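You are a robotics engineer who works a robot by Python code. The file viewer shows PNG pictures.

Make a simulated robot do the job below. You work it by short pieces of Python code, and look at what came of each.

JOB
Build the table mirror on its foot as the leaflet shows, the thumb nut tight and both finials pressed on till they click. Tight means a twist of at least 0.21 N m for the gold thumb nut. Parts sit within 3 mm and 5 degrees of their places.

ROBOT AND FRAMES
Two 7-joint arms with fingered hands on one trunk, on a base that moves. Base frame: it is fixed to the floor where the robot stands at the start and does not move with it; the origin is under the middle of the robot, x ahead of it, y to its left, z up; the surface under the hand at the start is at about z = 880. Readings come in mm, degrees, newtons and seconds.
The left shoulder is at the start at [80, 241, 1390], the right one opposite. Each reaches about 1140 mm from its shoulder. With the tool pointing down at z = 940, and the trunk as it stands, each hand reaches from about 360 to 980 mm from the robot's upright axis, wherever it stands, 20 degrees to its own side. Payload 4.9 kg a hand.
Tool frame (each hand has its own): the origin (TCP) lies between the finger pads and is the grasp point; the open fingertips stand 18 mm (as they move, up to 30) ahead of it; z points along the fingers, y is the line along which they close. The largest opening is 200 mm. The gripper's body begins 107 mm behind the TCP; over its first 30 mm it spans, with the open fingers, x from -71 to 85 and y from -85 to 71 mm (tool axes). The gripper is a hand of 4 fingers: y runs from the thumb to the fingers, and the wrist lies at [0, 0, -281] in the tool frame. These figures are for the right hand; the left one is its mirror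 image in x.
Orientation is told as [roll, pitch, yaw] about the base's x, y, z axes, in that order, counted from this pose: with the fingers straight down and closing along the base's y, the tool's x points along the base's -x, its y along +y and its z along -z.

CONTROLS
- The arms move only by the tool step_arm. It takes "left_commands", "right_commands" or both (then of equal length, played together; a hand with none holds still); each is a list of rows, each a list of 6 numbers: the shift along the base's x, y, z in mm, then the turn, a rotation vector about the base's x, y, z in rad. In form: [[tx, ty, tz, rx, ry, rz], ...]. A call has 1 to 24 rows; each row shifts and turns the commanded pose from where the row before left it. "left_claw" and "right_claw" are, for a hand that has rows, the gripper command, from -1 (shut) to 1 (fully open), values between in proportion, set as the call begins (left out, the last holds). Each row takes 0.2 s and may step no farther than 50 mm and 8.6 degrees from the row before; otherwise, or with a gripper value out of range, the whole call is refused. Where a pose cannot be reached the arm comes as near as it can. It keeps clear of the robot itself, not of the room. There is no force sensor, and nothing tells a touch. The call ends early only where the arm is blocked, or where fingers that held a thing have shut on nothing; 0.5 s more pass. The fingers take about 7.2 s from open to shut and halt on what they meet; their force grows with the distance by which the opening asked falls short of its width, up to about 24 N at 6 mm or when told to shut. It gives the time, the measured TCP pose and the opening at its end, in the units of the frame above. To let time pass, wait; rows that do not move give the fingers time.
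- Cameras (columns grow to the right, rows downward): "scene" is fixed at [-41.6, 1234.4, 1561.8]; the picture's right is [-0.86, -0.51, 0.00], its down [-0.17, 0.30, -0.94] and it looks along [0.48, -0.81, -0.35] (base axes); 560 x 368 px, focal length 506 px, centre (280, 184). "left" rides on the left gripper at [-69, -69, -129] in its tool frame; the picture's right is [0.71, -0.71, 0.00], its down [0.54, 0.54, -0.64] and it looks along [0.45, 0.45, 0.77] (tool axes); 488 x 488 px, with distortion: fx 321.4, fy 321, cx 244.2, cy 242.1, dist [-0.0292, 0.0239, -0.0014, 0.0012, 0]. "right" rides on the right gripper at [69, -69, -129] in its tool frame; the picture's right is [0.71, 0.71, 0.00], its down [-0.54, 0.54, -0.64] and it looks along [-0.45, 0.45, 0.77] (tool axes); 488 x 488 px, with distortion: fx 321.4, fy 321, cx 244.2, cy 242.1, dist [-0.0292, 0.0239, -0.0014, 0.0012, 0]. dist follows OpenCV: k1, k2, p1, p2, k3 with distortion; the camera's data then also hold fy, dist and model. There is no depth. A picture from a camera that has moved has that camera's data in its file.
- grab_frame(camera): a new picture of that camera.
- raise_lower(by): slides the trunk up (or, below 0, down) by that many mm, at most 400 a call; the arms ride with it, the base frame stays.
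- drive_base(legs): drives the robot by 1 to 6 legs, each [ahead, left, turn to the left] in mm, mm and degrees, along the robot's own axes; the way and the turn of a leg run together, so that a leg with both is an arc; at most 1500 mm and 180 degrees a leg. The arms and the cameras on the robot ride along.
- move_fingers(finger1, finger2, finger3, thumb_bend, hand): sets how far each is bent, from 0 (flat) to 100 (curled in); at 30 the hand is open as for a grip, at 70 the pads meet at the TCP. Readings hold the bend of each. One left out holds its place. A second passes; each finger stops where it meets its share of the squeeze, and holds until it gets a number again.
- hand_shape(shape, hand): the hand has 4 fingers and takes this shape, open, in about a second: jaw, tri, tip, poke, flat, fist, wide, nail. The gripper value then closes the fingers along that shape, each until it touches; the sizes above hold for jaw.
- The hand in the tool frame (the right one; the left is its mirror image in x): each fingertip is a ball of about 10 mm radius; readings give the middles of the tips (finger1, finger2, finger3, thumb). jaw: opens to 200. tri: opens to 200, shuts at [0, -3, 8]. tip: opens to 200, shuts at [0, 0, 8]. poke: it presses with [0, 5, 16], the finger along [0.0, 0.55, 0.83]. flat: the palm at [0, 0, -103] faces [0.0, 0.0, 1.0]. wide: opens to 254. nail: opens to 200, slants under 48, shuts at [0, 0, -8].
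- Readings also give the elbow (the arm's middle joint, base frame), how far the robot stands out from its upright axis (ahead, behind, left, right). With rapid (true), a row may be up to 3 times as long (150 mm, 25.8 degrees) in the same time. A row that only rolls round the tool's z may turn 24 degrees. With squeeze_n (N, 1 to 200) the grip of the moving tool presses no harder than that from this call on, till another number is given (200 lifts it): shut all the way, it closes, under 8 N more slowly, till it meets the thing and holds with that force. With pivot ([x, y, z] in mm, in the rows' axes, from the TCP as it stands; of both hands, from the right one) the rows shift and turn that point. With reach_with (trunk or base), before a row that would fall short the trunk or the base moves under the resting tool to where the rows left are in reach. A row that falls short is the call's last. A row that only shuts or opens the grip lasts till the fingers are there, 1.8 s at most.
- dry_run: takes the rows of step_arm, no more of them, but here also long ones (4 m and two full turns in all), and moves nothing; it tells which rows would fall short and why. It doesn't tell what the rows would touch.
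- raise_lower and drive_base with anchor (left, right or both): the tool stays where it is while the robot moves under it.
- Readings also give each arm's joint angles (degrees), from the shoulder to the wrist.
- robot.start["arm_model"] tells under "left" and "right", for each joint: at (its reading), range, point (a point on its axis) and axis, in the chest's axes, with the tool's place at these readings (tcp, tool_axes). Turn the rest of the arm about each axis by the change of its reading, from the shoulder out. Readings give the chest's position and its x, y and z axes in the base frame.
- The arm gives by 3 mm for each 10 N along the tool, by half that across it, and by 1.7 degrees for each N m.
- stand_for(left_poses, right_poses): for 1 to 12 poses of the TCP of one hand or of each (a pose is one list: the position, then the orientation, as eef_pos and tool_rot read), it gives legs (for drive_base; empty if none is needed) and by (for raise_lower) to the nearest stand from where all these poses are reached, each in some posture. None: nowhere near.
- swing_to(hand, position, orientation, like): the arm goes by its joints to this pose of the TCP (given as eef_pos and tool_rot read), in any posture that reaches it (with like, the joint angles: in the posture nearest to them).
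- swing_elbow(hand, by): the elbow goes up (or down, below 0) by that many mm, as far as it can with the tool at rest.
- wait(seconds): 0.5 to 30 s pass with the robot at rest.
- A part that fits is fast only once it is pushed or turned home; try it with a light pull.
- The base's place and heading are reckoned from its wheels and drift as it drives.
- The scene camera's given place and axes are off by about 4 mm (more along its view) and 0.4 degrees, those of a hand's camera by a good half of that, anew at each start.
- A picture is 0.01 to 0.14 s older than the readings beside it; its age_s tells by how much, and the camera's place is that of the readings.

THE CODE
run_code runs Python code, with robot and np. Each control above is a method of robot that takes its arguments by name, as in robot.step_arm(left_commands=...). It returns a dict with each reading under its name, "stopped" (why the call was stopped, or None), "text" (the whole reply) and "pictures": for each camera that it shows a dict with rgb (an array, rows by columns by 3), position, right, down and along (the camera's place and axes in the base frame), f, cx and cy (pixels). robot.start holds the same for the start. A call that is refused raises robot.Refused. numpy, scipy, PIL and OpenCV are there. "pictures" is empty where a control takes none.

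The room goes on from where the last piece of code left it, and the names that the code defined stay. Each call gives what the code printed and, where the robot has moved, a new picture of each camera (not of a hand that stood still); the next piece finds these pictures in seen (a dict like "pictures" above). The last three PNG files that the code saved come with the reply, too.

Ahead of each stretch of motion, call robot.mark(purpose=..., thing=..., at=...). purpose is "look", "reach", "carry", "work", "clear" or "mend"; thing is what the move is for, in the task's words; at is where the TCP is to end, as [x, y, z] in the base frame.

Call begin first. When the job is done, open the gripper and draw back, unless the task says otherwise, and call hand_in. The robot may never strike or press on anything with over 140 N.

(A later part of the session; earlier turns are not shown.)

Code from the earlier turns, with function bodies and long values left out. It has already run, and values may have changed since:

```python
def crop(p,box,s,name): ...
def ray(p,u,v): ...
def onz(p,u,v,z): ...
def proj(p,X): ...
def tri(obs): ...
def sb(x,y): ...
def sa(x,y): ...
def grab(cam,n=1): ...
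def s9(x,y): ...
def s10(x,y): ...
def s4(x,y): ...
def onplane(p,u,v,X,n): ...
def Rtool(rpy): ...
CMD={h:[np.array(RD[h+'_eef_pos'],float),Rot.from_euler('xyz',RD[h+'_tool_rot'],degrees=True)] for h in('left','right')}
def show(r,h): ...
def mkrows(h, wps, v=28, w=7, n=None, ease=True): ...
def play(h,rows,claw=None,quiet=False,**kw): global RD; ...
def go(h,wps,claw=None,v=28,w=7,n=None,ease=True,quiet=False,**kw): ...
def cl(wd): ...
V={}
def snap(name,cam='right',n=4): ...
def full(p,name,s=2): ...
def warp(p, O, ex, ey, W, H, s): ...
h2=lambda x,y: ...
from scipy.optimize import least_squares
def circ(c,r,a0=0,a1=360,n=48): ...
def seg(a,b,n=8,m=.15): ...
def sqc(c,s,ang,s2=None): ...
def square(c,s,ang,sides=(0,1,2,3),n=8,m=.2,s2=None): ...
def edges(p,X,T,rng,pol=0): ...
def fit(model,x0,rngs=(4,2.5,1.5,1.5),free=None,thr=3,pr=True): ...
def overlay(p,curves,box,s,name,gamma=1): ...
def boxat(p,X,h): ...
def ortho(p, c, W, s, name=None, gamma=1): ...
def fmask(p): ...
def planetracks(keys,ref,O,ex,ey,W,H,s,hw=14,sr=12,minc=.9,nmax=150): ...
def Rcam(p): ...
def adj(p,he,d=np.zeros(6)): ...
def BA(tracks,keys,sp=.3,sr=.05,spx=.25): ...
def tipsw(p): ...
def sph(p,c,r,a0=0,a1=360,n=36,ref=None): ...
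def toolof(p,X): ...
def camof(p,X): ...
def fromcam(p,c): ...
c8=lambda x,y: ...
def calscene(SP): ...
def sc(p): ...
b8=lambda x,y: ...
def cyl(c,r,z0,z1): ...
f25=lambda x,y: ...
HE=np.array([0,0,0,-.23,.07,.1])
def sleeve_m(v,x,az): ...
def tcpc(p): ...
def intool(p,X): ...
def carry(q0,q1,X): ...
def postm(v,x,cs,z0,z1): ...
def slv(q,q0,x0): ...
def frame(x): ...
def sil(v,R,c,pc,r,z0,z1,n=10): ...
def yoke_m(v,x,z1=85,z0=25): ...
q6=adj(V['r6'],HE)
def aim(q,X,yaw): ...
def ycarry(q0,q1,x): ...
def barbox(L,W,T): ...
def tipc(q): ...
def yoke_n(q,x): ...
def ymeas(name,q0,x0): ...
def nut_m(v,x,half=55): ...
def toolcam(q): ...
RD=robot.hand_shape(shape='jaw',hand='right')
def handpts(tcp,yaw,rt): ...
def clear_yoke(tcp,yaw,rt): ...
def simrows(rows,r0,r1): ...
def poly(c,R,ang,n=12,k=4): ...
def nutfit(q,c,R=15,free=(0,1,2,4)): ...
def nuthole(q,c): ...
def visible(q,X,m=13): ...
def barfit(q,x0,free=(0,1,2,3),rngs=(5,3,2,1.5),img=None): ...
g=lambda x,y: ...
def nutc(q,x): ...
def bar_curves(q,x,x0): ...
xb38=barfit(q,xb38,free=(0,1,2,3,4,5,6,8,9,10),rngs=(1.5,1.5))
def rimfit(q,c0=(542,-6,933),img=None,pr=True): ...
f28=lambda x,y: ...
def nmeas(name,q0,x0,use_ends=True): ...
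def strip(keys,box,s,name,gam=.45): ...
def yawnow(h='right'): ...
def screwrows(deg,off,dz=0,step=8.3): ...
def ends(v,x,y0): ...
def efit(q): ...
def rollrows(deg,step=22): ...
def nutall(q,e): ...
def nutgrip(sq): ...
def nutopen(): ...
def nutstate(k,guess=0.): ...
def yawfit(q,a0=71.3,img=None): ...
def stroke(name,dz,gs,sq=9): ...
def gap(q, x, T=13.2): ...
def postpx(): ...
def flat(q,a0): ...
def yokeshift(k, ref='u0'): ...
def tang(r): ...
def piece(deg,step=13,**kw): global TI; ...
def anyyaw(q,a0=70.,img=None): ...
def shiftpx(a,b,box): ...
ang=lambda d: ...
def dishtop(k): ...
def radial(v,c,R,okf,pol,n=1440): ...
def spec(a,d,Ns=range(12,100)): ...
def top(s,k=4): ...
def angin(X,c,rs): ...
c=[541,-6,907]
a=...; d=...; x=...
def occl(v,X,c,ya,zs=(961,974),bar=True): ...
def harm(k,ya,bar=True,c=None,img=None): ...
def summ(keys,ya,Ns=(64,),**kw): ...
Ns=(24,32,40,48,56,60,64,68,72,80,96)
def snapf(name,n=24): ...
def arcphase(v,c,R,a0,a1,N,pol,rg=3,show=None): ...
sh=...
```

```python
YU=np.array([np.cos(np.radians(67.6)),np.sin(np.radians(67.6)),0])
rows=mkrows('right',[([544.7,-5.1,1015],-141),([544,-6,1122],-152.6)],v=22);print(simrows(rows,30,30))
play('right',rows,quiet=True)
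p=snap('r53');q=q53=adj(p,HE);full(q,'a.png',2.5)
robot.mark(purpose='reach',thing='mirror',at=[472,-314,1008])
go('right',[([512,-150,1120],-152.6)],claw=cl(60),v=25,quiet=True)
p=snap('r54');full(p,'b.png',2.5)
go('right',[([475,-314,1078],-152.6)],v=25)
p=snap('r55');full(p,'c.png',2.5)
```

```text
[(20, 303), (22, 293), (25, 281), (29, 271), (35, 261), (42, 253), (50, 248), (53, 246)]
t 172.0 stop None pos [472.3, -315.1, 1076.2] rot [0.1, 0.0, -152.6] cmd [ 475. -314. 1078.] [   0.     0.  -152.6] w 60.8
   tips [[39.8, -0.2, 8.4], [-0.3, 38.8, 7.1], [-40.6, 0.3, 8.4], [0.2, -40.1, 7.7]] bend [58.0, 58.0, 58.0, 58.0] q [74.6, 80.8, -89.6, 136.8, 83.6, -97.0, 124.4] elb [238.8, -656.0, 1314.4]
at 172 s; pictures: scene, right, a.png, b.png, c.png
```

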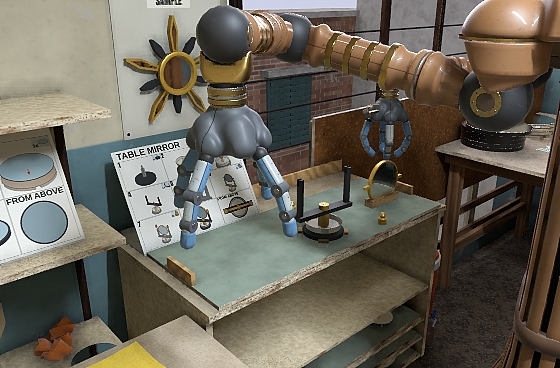

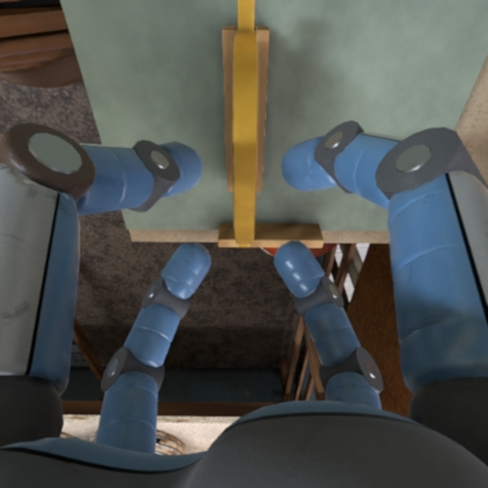

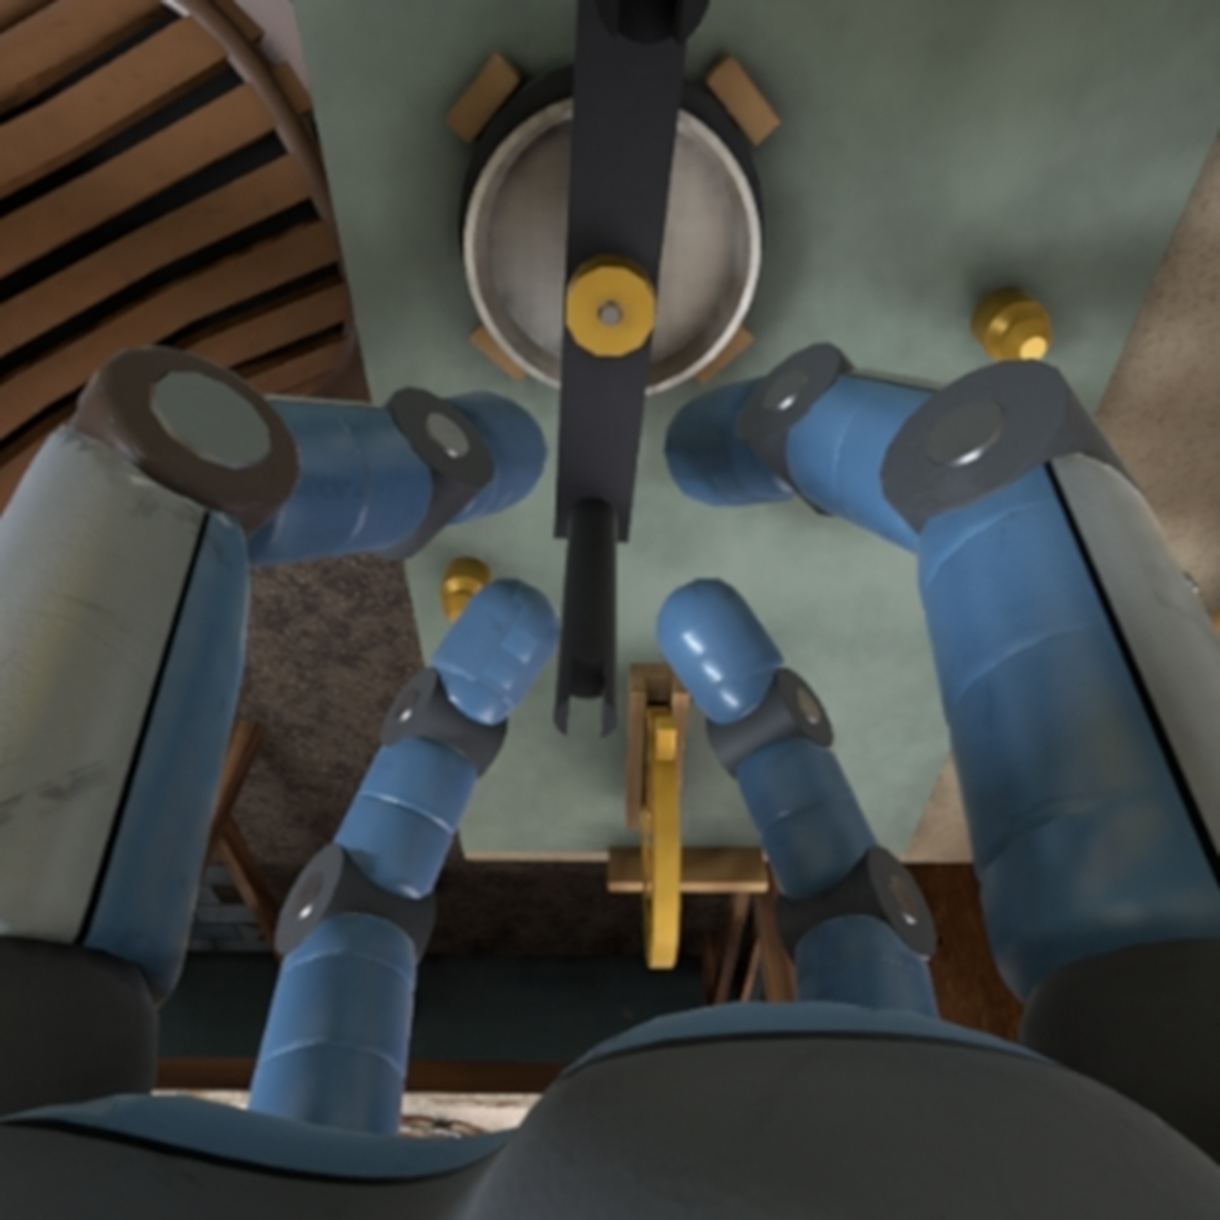

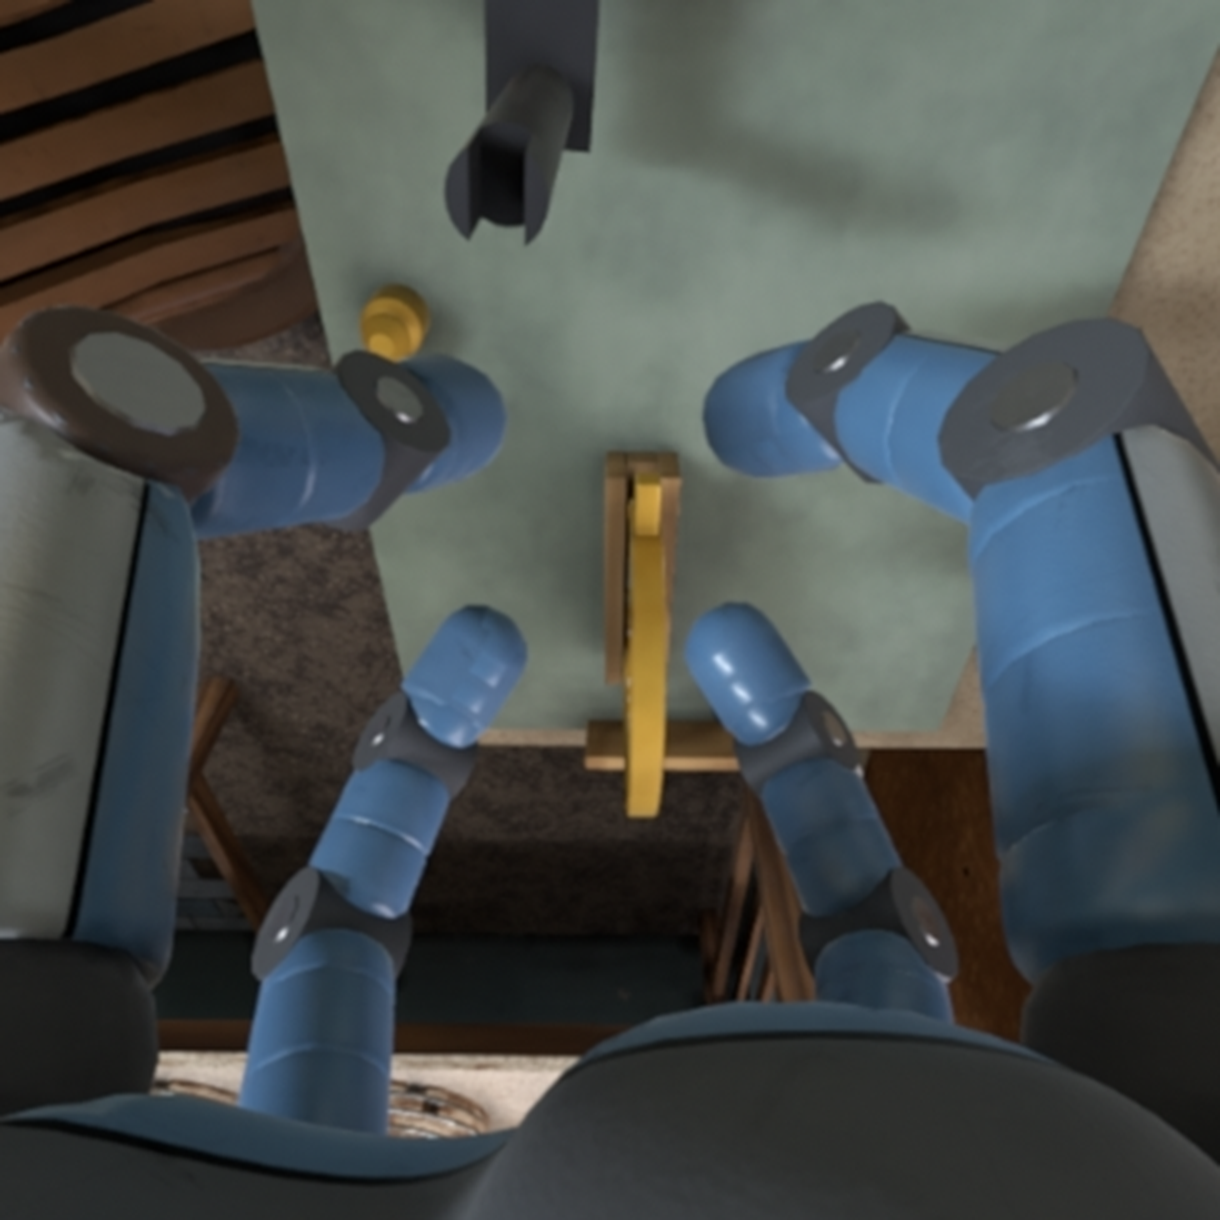

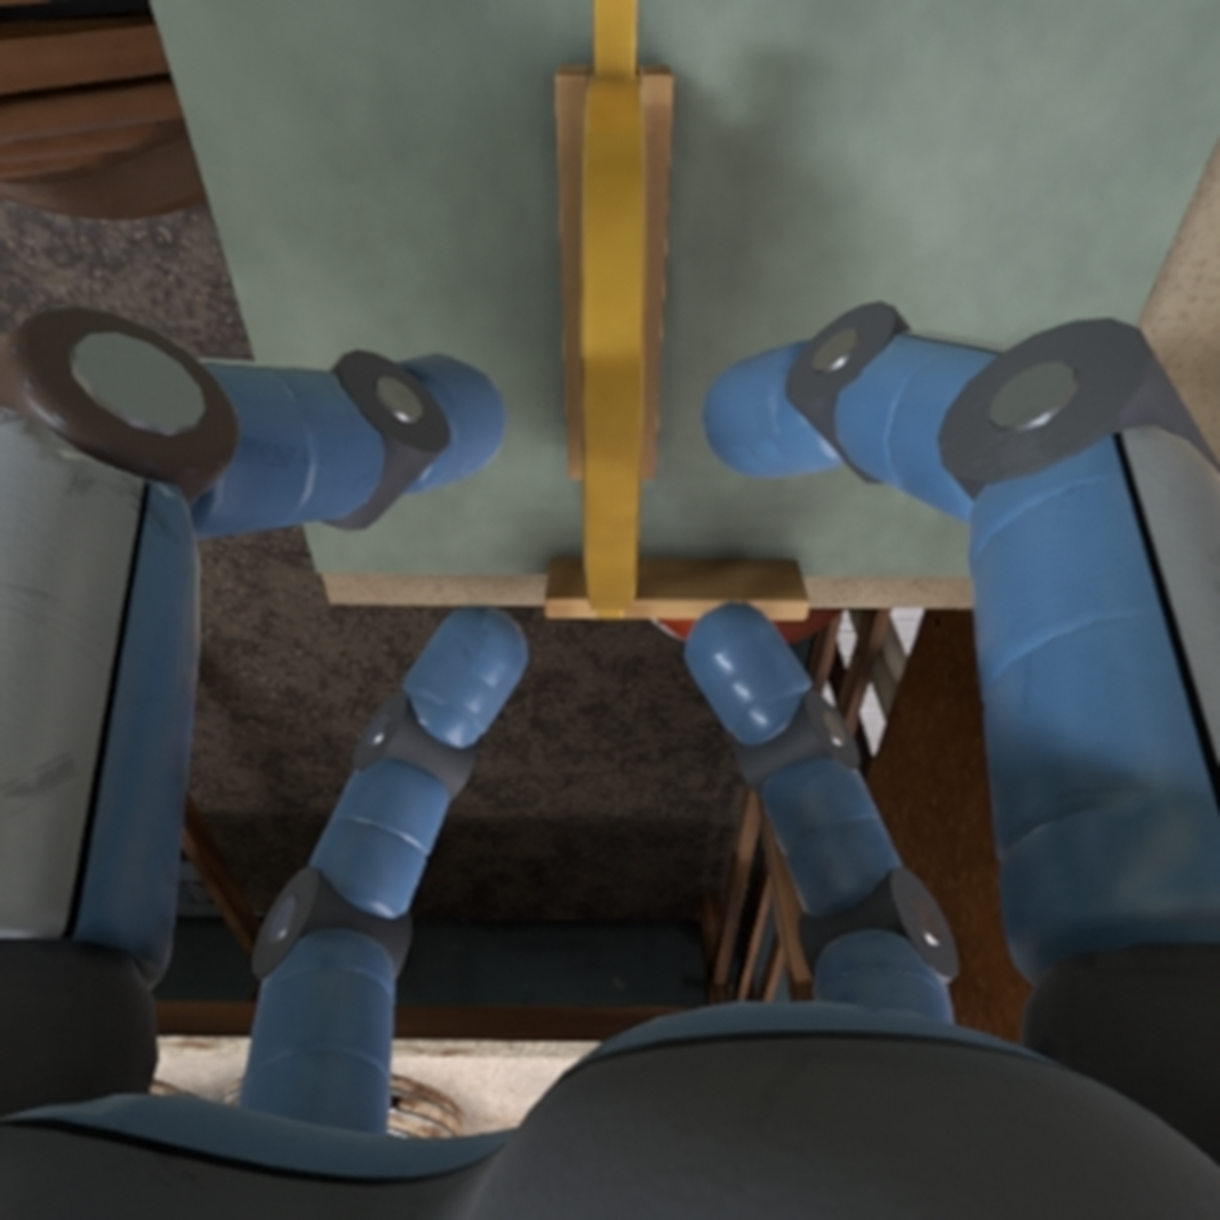

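```python
q54=adj(V['r54'],HE);q55=adj(V['r55'],HE);q11=adj(V['r11'],HE);q12=adj(V['r12'],HE);q13=adj(V['r13'],HE)
r53=rimfit(q53)
print('dish',arcphase(q53,r53,56.45,110,222,64,-1),arcphase(q53,r53,56.45,-85,30,64,-1))
xb53=barfit(q53,np.r_[r53+[-.4,.5,39.8],67.6,0,0,xb38[6:]],rngs=(4,2,1.5))
def vc(R,y,a0,a1,n=24):
    a=np.radians(np.linspace(a0,a1,n));return np.stack([R*np.cos(a),y+0*a,R*np.sin(a)],1),np.stack([-np.sin(a),0*a,np.cos(a)],1)
def mir_m(v,x,a0=10,a1=120,pin=(74,97),far=True,end=True,sides=(1,-1)):
    F,Rm,c=frame(x);R,t,pw,ph,Lp=x[6:11];o=Rm.T@(v['position']-c)
    L=[vc(R,s*t/2,a0,a1) for s in sides]+[seg([pin[0],s*pw/2,ph/2],[pin[1],s*pw/2,ph/2],10,0) for s in(1,-1)]
    if end: L.append(seg([Lp,-pw/2,ph/2],[Lp,pw/2,ph/2],8,.25));L.append(seg([Lp,-pw/2,-ph/2],[Lp,pw/2,-ph/2],8,.25))
    if far:
        a=np.arctan2(o[2],o[0])+np.arccos(R/np.hypot(o[0],o[2]));L.append(seg([R*np.cos(a),-t/2,R*np.sin(a)],[R*np.cos(a),t/2,R*np.sin(a)],10,.2))
    return [(v,F(l)) for l in L]
xm0=np.array([472,-314,969,72.4,0,0,71,12,9,9,100.])
def allm(v,x):
    F,Rm,c=frame(x);R,t,pw,ph,Lp=x[6:11]
    return [F(vc(R,s*t/2,0,360,120)) for s in(1,-1)]+[F(seg([k*R,s*pw/2,z*ph/2],[k*Lp,s*pw/2,z*ph/2],10,0)) for k in(1,-1) for s in(1,-1) for z in(1,-1)]
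overlay(q12,allm(q12,xm0),(40,0,200,270),5,'a.png');overlay(q54,allm(q54,xm0),(220,170,300,340),8,'b.png')
F,R,c=frame(xb53)
overlay(q54,[F(circ([-91.2,0,z],9.88,n=36)) for z in(113,)]+[F(seg([-99,s*5,113],[-83,s*5,113],8,0)) for s in(1,-1)],(160,10,250,110),10,'c.png',.6)
```

```text
fit [542.67, -4.68, 932.11] n 101 mad px 0.07
dish (np.float64(0.023), 4.15, 0.063) (np.float64(0.014), 2.94, 0.054)
fit [541.45, -5.16, 969.45, 67.63, 0.0, 0.0, 31.91, 91.2, 9.88, 206.3, 13.44] n 73 mad px 0.21
at 172 s; pictures: a.png, b.png, c.png
```

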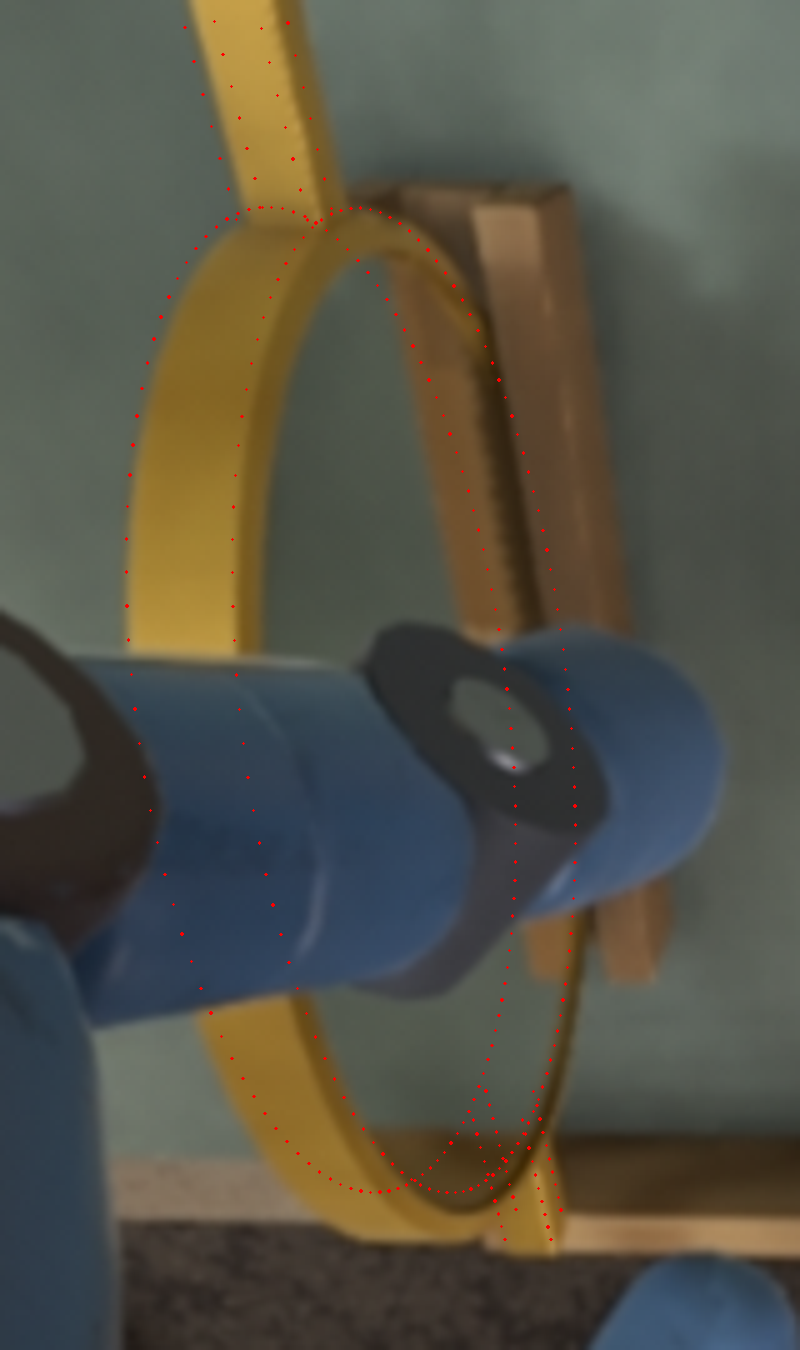

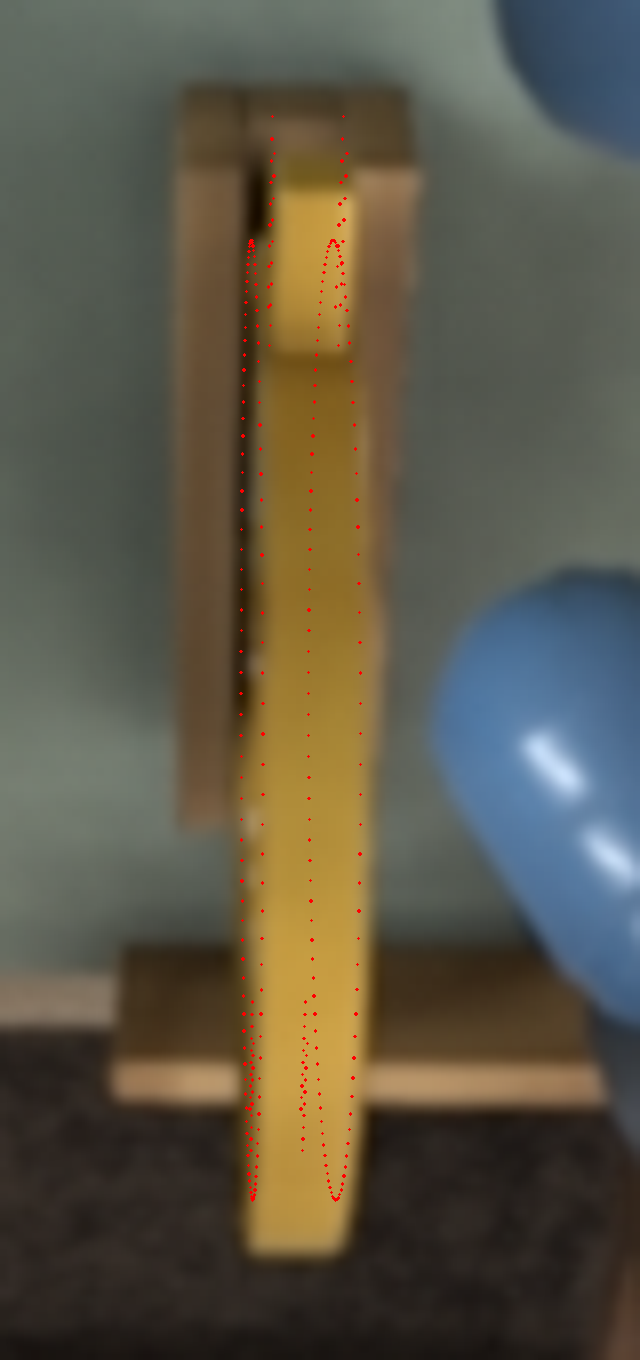

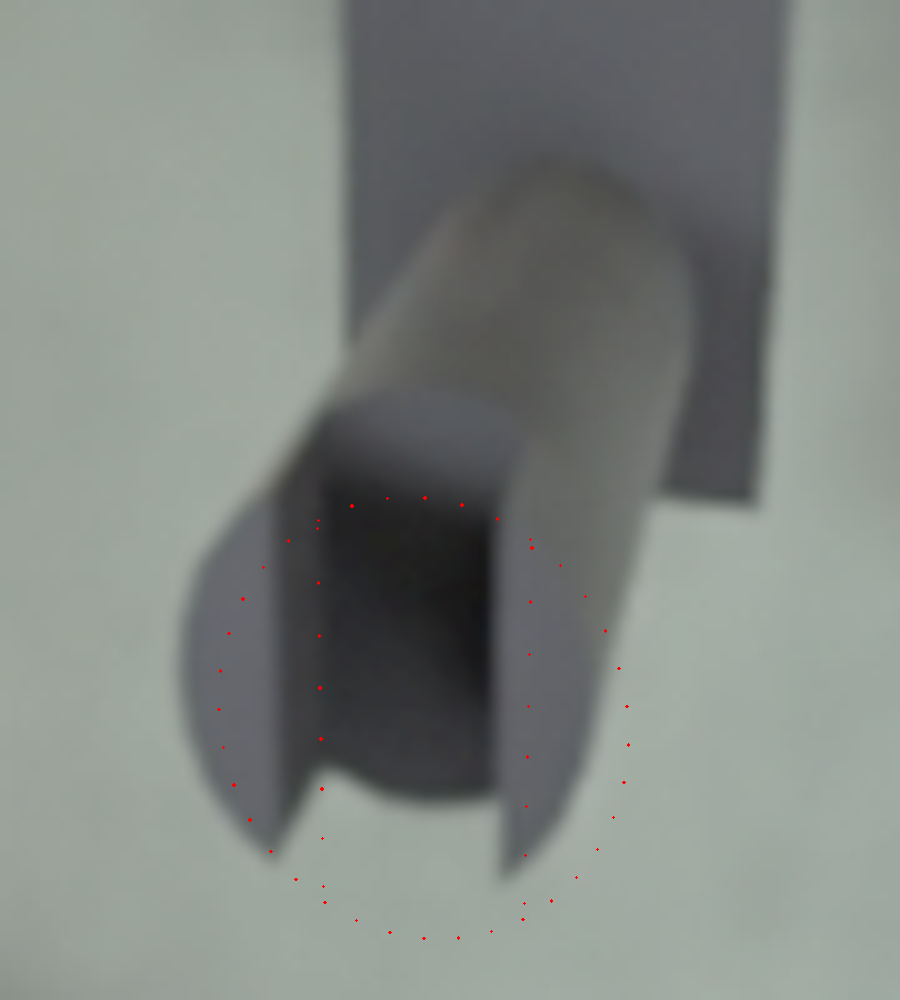

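```python
def shifted(v,d): w=dict(v);w['position']=v['position']+d;return w
def m12(v,x):
    F,Rm,c=frame(x);R,t,pw,ph,Lp=x[6:11]
    L=[vc(R,t/2,15,62),vc(R,-t/2,15,62),vc(R,t/2,105,138),vc(R,-t/2,105,130),seg([-Lp,-pw/2,ph/2],[-Lp,pw/2,ph/2],8,.25)]+[seg([76,s*pw/2,ph/2],[94,s*pw/2,ph/2],10,0) for s in(1,-1)]
    return [(v,F(l)) for l in L]+mir_m(v,x,end=False)[-1:]
def fitp(model,x0,free,prior,rngs=(4,2.5,1.5,1.5),thr=3):
    x=np.array(x0,float)
    for rg in rngs:
        E=[edges(m[0],m[1][0],m[1][1],rg,m[2] if len(m)>2 else 0) for m in model(x)]
        def res(y):
            xx=x.copy();xx[free]=y
            return np.concatenate([(((proj(m[0],m[1][0])-e[0])*e[1]).sum(1))[e[2]>thr] for m,e in zip(model(xx),E)]+[prior(xx)])
        s=least_squares(res,x[free],loss='soft_l1',f_scale=.3);x[free]=s.x
    print('fit',np.round(x,2).tolist(),'mad %.2f'%np.median(abs(s.fun)));return x
def mall(x):
    d=x[11:].reshape(4,3)
    return m12(shifted(q12,d[0]),x)+mir_m(shifted(q54,d[1]),x,20,100,(77,97))+mir_m(shifted(q55,d[2]),x,20,135,(76,86),end=False,far=False)+mir_m(shifted(q53,d[3]),x,20,95,(77,97))
x0=np.r_[471.7,-318,971,72.4,0,0,73.5,12,9.5,9.5,100.,np.zeros(12)]
xm=fitp(mall,x0,list(range(23)),lambda x:x[11:]*.3,rngs=(3,2,1.5,1.5))
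d=xm[11:].reshape(4,3)
overlay(shifted(q12,d[0]),allm(q12,xm),(40,0,200,270),5,'a.png');overlay(shifted(q54,d[1]),allm(q54,xm),(220,170,300,340),8,'b.png');overlay(shifted(q55,d[2]),allm(q54,xm),(205,0,285,260),5,'c.png')
print(intool(q55,xm[:3]-d[2]),tcpc(q55))
```

```text
fit [472.38, -316.37, 971.97, 72.25, -0.56, 1.14, 75.09, 12.68, 9.83, 9.34, 97.39, 1.39, 3.06, 3.71, 0.64, -0.05, 0.2, -0.83, -1.39, -1.76, -1.01, -0.09, -0.3] mad 0.21
[  1.5   0.5 102.9] [ 471.6 -315.1 1076.7]
at 172 s; pictures: a.png, b.png, c.png
```

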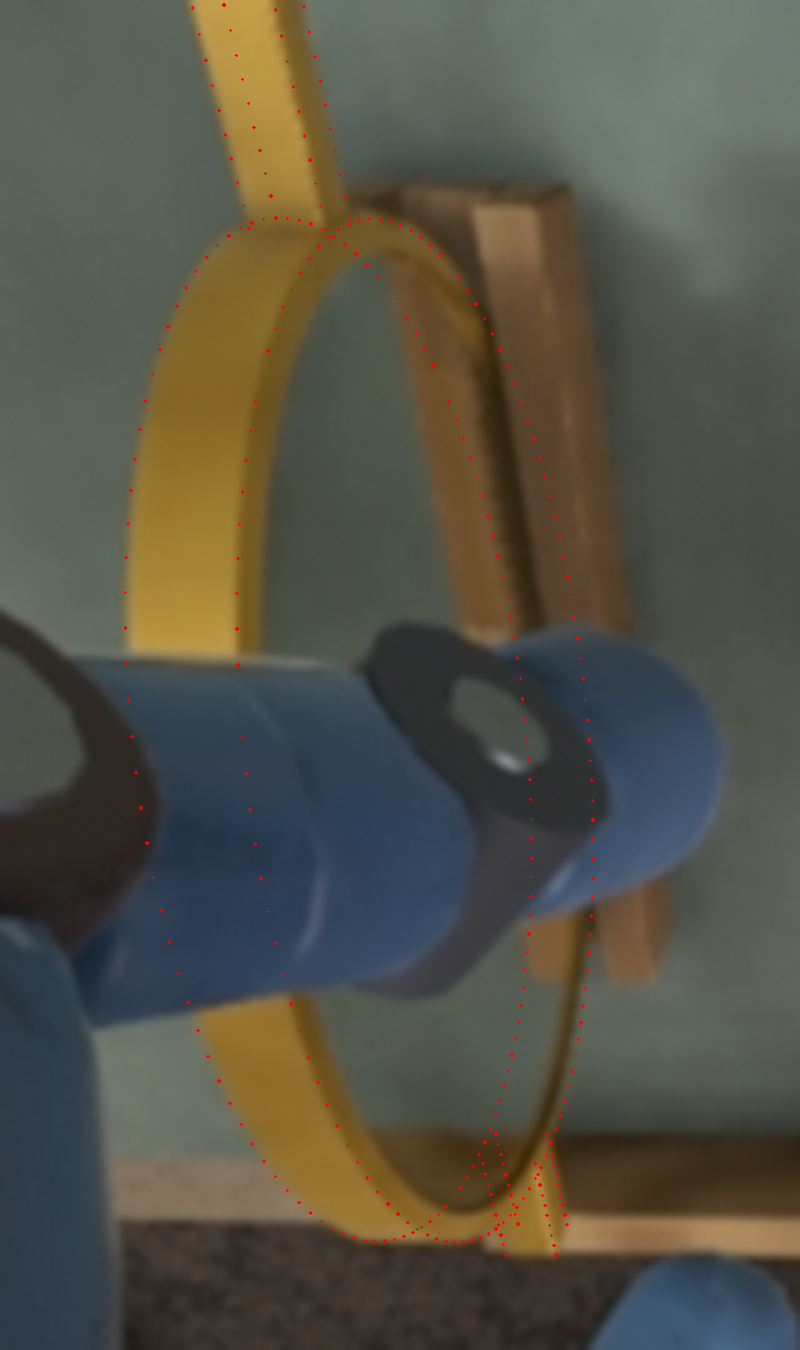

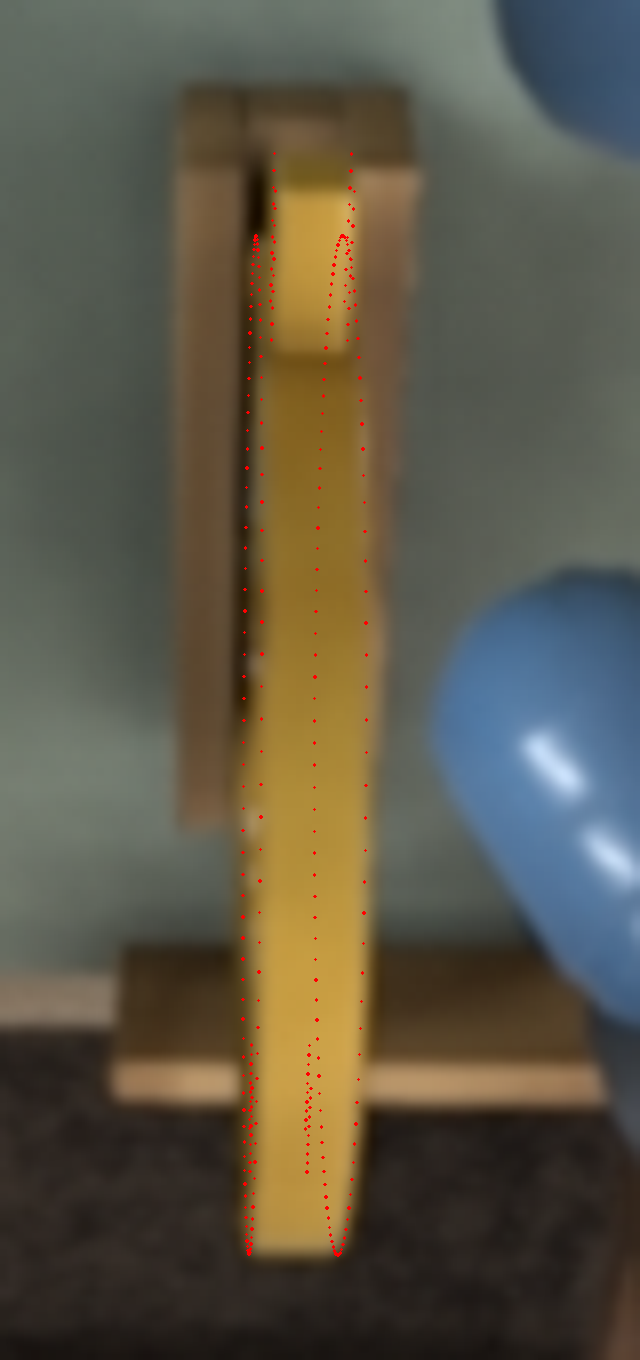

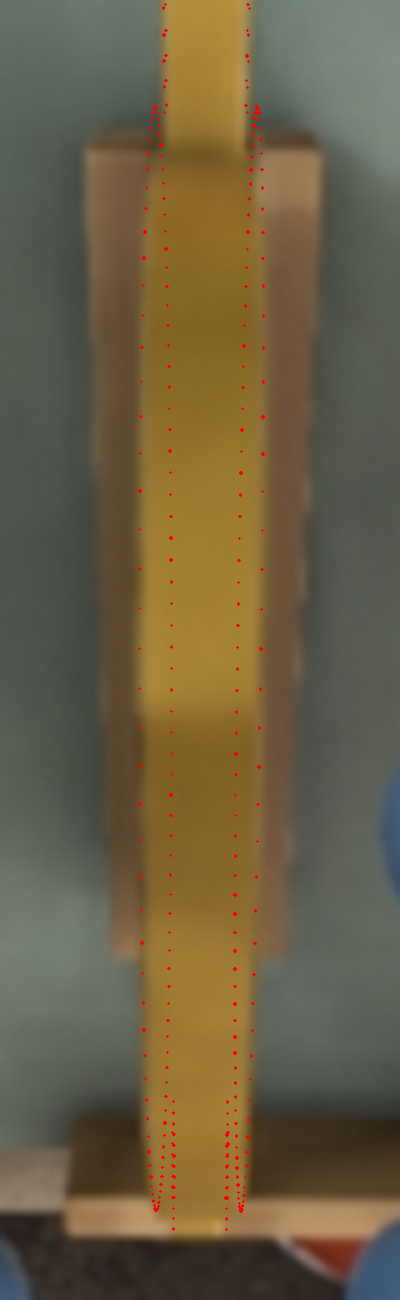

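```python
def root(v,x,k=1):
    F,Rm,c=frame(x);R,t,pw,ph,Lp=x[6:11];e=np.sqrt(R*R-ph*ph/4);return [(v,F(seg([e,-pw/2,ph/2],[e,pw/2,ph/2],10,.2)))]
def farend(v,x):
    F,Rm,c=frame(x);R,t,pw,ph,Lp=x[6:11];return [(v,F(seg([-Lp,-pw/2,ph/2],[-Lp,pw/2,ph/2],8,.25)))]
def mall(x):
    d=x[11:].reshape(5,3);a,b,c,e,f=[shifted(v,k) for v,k in zip((q12,q54,q55,q53,q11),d)]
    return m12(a,x)+mir_m(b,x,20,100,(77,95))+mir_m(c,x,20,135,(77,84),end=False,far=False)+mir_m(e,x,20,95,(77,95))+root(a,x)+root(b,x)+root(c,x)+root(e,x)+farend(c,x)+mir_m(f,x,20,90,(77,95),far=False)+root(f,x)
x0=np.r_[472,-318,973,72.3,0,0,74.5,12.3,9.6,9.5,98.,np.zeros(15)]
xm=fitp(mall,x0,[i for i in range(26) if i!=5],lambda x:x[11:]*.5,rngs=(4,3,2,1.5,1.5))
d=xm[11:].reshape(5,3);print(intool(q55,xm[:3]-d[2]))
overlay(shifted(q55,d[2]),[m[1] for m in mir_m(q55,xm,20,135,(77,84))+root(q55,xm)+farend(q55,xm)],(205,0,285,260),5,'c.png')
print(aim(q55,xm[:3]-d[2],-152.7))
```

```text
code84:3: RuntimeWarning: invalid value encountered in sqrt
  F,Rm,c=frame(x);R,t,pw,ph,Lp=x[6:11];e=np.sqrt(R*R-ph*ph/4);return [(v,F(seg([e,-pw/2,ph/2],[e,pw/2,ph/2],10,.2)))]
fit [472.97, -315.81, 975.13, 72.29, -0.46, 0.0, 72.97, 12.63, 9.75, 0.57, 97.01, -0.67, 1.59, 0.76, 1.08, -0.11, 0.3, -0.17, -0.75, -7.34, -0.45, 0.18, 0.3, 0.66, -0.16, -0.55] mad 0.24
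[ 1.4  0.5 94.2]
[ 476.3 -315.4  983.8]
at 172 s; pictures: c.png
```

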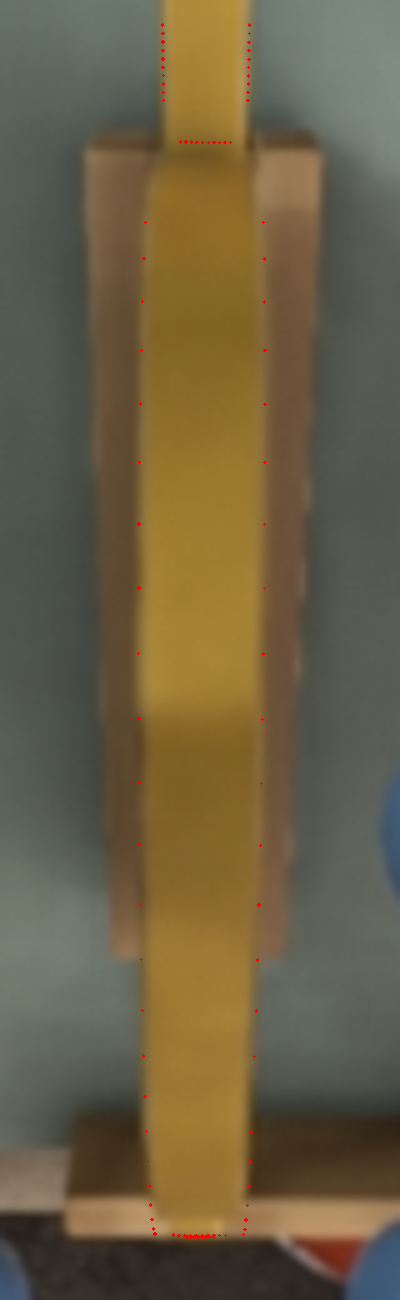

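```python
import inspect
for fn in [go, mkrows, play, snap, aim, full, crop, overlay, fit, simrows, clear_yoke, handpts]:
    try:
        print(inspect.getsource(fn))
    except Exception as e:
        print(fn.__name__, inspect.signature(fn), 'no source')
print(CMD, RD.keys() if isinstance(RD,dict) else RD)
print(xm)
```

```text
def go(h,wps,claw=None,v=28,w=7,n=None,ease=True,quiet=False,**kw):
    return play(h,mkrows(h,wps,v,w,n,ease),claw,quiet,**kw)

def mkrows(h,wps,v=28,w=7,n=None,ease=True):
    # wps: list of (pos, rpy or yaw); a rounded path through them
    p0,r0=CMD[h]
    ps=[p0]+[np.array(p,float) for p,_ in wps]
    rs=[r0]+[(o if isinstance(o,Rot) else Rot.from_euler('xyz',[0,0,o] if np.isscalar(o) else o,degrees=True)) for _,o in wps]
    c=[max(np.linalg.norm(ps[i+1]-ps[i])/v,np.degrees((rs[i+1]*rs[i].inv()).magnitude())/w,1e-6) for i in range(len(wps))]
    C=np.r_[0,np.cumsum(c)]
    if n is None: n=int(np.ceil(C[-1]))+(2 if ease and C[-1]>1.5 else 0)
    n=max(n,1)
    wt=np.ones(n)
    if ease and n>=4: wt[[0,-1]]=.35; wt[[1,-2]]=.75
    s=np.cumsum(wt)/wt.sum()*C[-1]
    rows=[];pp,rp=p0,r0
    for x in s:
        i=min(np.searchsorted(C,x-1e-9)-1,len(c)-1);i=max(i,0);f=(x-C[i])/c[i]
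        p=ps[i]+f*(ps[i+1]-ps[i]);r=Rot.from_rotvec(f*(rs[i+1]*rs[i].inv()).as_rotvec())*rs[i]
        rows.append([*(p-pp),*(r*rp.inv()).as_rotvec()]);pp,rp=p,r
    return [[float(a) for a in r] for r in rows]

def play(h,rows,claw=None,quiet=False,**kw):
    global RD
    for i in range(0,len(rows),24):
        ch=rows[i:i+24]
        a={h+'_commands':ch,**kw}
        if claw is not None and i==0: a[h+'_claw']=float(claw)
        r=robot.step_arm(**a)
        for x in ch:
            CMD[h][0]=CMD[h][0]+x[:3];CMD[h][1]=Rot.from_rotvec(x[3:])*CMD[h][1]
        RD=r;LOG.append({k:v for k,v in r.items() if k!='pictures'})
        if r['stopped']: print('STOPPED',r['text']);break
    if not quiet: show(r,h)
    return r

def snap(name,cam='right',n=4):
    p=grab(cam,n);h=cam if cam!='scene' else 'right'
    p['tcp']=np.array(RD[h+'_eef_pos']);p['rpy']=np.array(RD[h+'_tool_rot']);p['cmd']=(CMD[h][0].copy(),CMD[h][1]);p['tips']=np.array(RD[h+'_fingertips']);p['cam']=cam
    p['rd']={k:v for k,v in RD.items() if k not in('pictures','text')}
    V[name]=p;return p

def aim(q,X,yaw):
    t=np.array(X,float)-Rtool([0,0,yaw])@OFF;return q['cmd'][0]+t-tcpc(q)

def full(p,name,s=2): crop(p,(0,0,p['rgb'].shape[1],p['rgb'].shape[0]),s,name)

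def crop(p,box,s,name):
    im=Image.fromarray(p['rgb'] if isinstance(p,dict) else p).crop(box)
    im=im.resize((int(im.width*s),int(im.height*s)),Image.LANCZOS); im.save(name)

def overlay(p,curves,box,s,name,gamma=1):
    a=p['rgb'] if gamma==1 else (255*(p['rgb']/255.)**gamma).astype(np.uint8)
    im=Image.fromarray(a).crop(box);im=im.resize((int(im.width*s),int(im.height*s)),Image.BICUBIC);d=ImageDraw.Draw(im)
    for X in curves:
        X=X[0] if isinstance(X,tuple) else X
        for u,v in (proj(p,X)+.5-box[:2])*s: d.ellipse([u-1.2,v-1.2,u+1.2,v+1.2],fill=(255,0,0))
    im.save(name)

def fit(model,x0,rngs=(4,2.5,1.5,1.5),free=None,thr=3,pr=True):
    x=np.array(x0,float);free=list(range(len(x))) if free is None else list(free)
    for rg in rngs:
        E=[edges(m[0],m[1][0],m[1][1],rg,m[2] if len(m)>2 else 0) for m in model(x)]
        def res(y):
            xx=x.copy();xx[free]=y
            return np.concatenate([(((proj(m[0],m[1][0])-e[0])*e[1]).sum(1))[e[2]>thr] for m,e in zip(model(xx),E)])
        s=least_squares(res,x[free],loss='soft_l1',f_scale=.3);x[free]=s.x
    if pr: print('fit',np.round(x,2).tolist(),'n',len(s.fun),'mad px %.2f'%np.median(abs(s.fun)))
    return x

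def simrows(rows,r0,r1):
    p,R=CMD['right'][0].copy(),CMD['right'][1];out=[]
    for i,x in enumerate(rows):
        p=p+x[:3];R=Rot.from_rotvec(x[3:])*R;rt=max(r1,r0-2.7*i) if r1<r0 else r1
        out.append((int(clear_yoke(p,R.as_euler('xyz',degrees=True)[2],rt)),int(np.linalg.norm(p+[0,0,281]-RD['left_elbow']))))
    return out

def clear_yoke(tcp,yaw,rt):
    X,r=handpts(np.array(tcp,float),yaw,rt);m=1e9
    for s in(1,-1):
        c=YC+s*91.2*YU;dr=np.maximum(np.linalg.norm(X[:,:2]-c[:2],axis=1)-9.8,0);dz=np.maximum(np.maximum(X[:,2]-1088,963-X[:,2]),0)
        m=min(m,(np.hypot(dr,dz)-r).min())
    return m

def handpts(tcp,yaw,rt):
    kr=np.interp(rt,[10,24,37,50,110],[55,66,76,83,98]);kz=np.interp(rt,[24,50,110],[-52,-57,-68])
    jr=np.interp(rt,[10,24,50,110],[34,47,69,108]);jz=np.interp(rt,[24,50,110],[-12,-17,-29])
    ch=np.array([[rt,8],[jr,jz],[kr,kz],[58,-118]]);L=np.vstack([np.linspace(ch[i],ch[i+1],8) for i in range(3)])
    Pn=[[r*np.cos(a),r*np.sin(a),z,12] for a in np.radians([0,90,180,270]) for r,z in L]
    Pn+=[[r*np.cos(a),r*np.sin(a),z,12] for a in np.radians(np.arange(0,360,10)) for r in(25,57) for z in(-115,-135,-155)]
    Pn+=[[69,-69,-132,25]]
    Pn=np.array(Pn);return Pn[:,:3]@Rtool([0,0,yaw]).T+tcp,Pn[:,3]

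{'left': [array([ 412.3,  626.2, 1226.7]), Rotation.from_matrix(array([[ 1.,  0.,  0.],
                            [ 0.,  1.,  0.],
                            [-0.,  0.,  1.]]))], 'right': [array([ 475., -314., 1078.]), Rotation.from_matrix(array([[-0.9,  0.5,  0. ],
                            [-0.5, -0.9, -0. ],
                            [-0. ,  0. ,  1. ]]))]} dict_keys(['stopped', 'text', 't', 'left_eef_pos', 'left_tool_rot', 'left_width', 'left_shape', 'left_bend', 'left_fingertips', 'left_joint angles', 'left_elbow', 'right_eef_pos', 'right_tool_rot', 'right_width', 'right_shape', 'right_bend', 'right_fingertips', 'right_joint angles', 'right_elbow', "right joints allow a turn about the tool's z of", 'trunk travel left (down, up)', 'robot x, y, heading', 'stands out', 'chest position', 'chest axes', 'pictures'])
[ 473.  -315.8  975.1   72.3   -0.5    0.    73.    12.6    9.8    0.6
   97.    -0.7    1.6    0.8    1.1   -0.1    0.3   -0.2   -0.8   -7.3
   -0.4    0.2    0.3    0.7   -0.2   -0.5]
at 172 s; pictures: none, as the robot has not moved
```

```python
q=snap('q56');s=snap('s56','scene')
full(q,'a.png',2.5); full(s,'b.png',2.2); full(V['q54'],'c.png',2.5)
show(RD,'right')
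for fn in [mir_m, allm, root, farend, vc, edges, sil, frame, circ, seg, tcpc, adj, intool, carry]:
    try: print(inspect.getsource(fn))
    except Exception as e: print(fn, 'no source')
```

```text
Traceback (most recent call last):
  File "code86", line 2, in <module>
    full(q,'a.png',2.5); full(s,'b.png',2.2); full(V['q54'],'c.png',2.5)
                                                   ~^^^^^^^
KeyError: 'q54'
at 172 s; pictures: a.png, b.png
```

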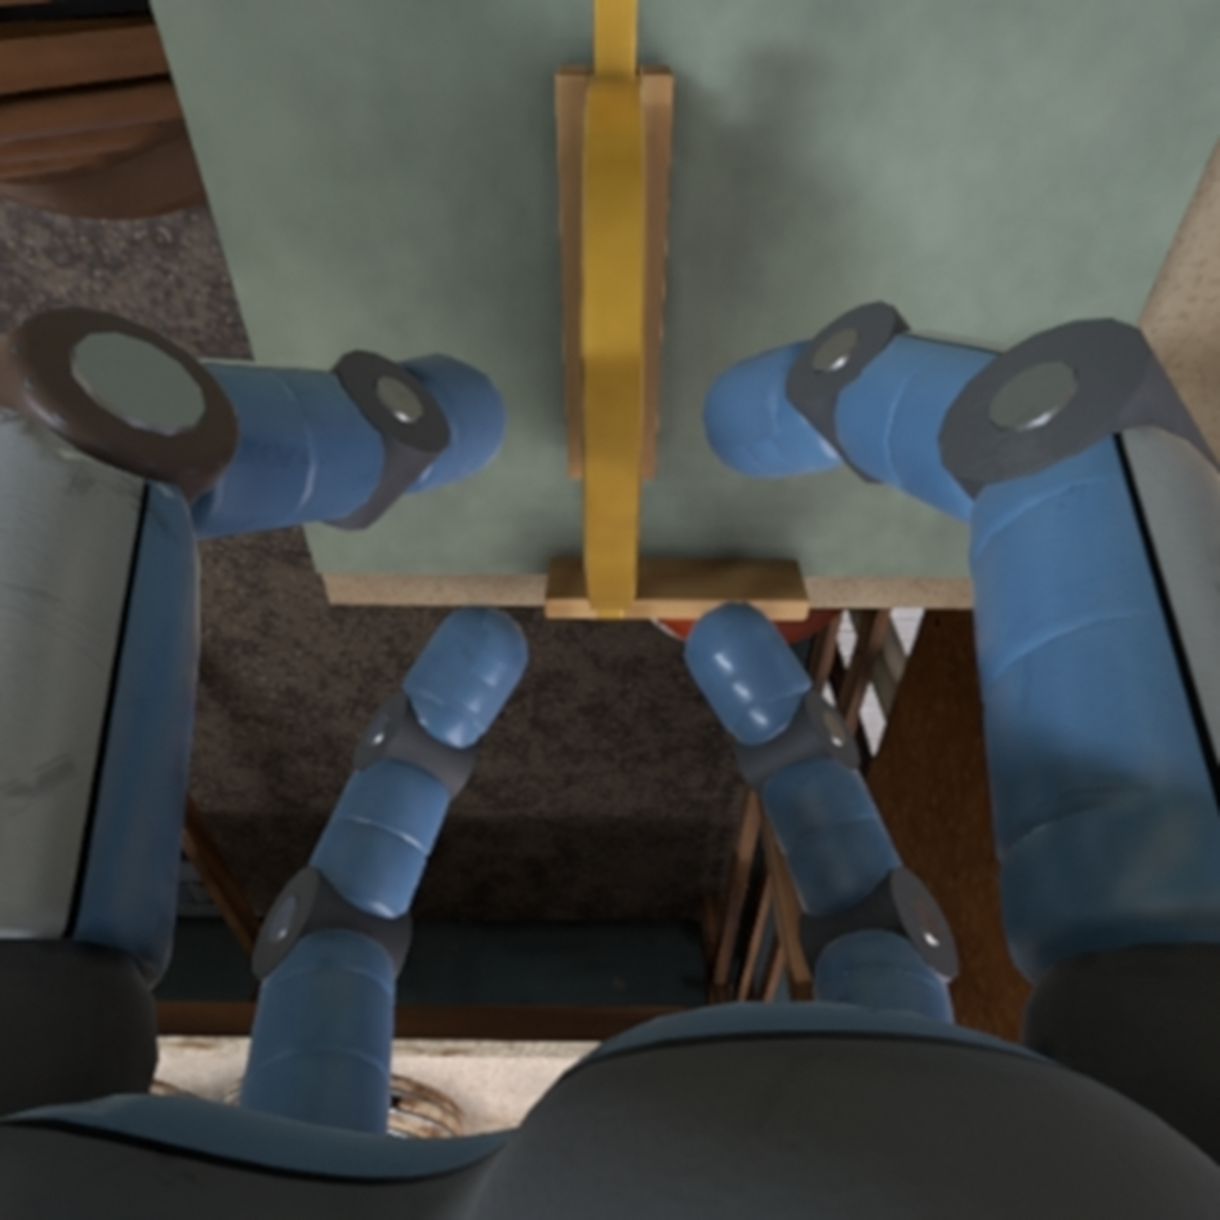

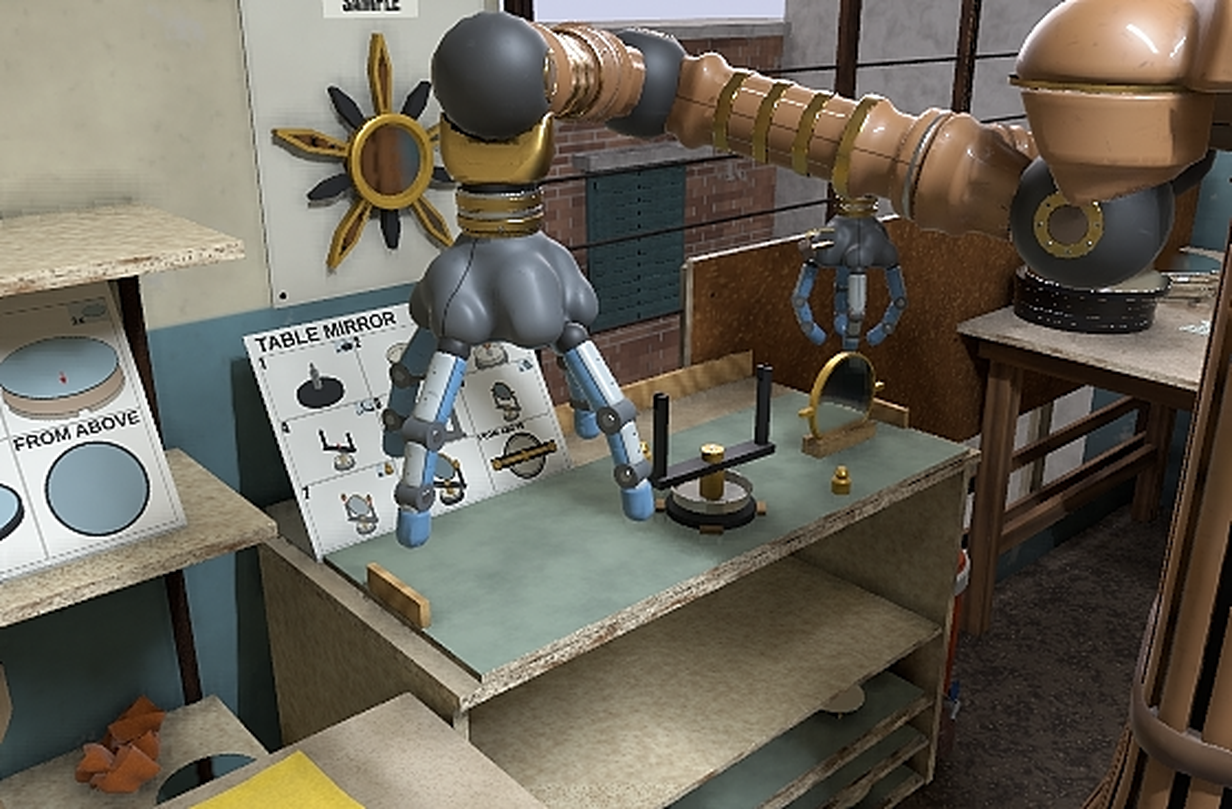

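```python
print(list(V.keys()))
full(q54,'c.png',2.5); full(q53,'a.png',2.5)
crop(s,(280,130,440,250),8,'b.png')
show(RD,'right')
```

```text
['r0', 'r1', 'r2', 'r3', 'r4', 'r5', 'r6', 's6', 'r7', 's7', 'r8', 'r9', 's9', 'r10', 'r11', 'r12', 's12', 'r13', 'r14', 'r15', 'r16', 's16', 'r17', 'r18', 'r19', 'r20', 's20', 'r21', 'r22', 'r23', 'r24', 's24', 'r25', 'r26', 'r27', 'r28', 'r29', 'r30', 'r31', 'r32', 'r33', 's33', 'r34', 'r35', 'r36', 'r37', 'r38', 'r39', 's39', 'r40', 'r41', 'r41b', 's41', 'r42', 'r43', 'r44', 'r45', 'r46', 'r47', 'r48', 'r49', 'r50', 'r51', 'r52', 't0', 'u0', 't1', 'u1', 't2', 'u2', 't3', 'u3', 't4', 'u4', 't5', 'u5', 't6', 'u6', 't7', 'u7', 't8', 'u8', 't9', 'u9', 't10', 'u10', 't10f', 'r53', 'r54', 'r55', 'q56', 's56']
t 172.0 stop None pos [472.3, -315.1, 1076.2] rot [0.1, 0.0, -152.6] cmd [ 475. -314. 1078.] [   0.     0.  -152.6] w 60.8
   tips [[39.8, -0.2, 8.4], [-0.3, 38.8, 7.1], [-40.6, 0.3, 8.4], [0.2, -40.1, 7.7]] bend [58.0, 58.0, 58.0, 58.0] q [74.6, 80.8, -89.6, 136.8, 83.6, -97.0, 124.4] elb [238.8, -656.0, 1314.4]
at 172 s; pictures: c.png, a.png, b.png
```

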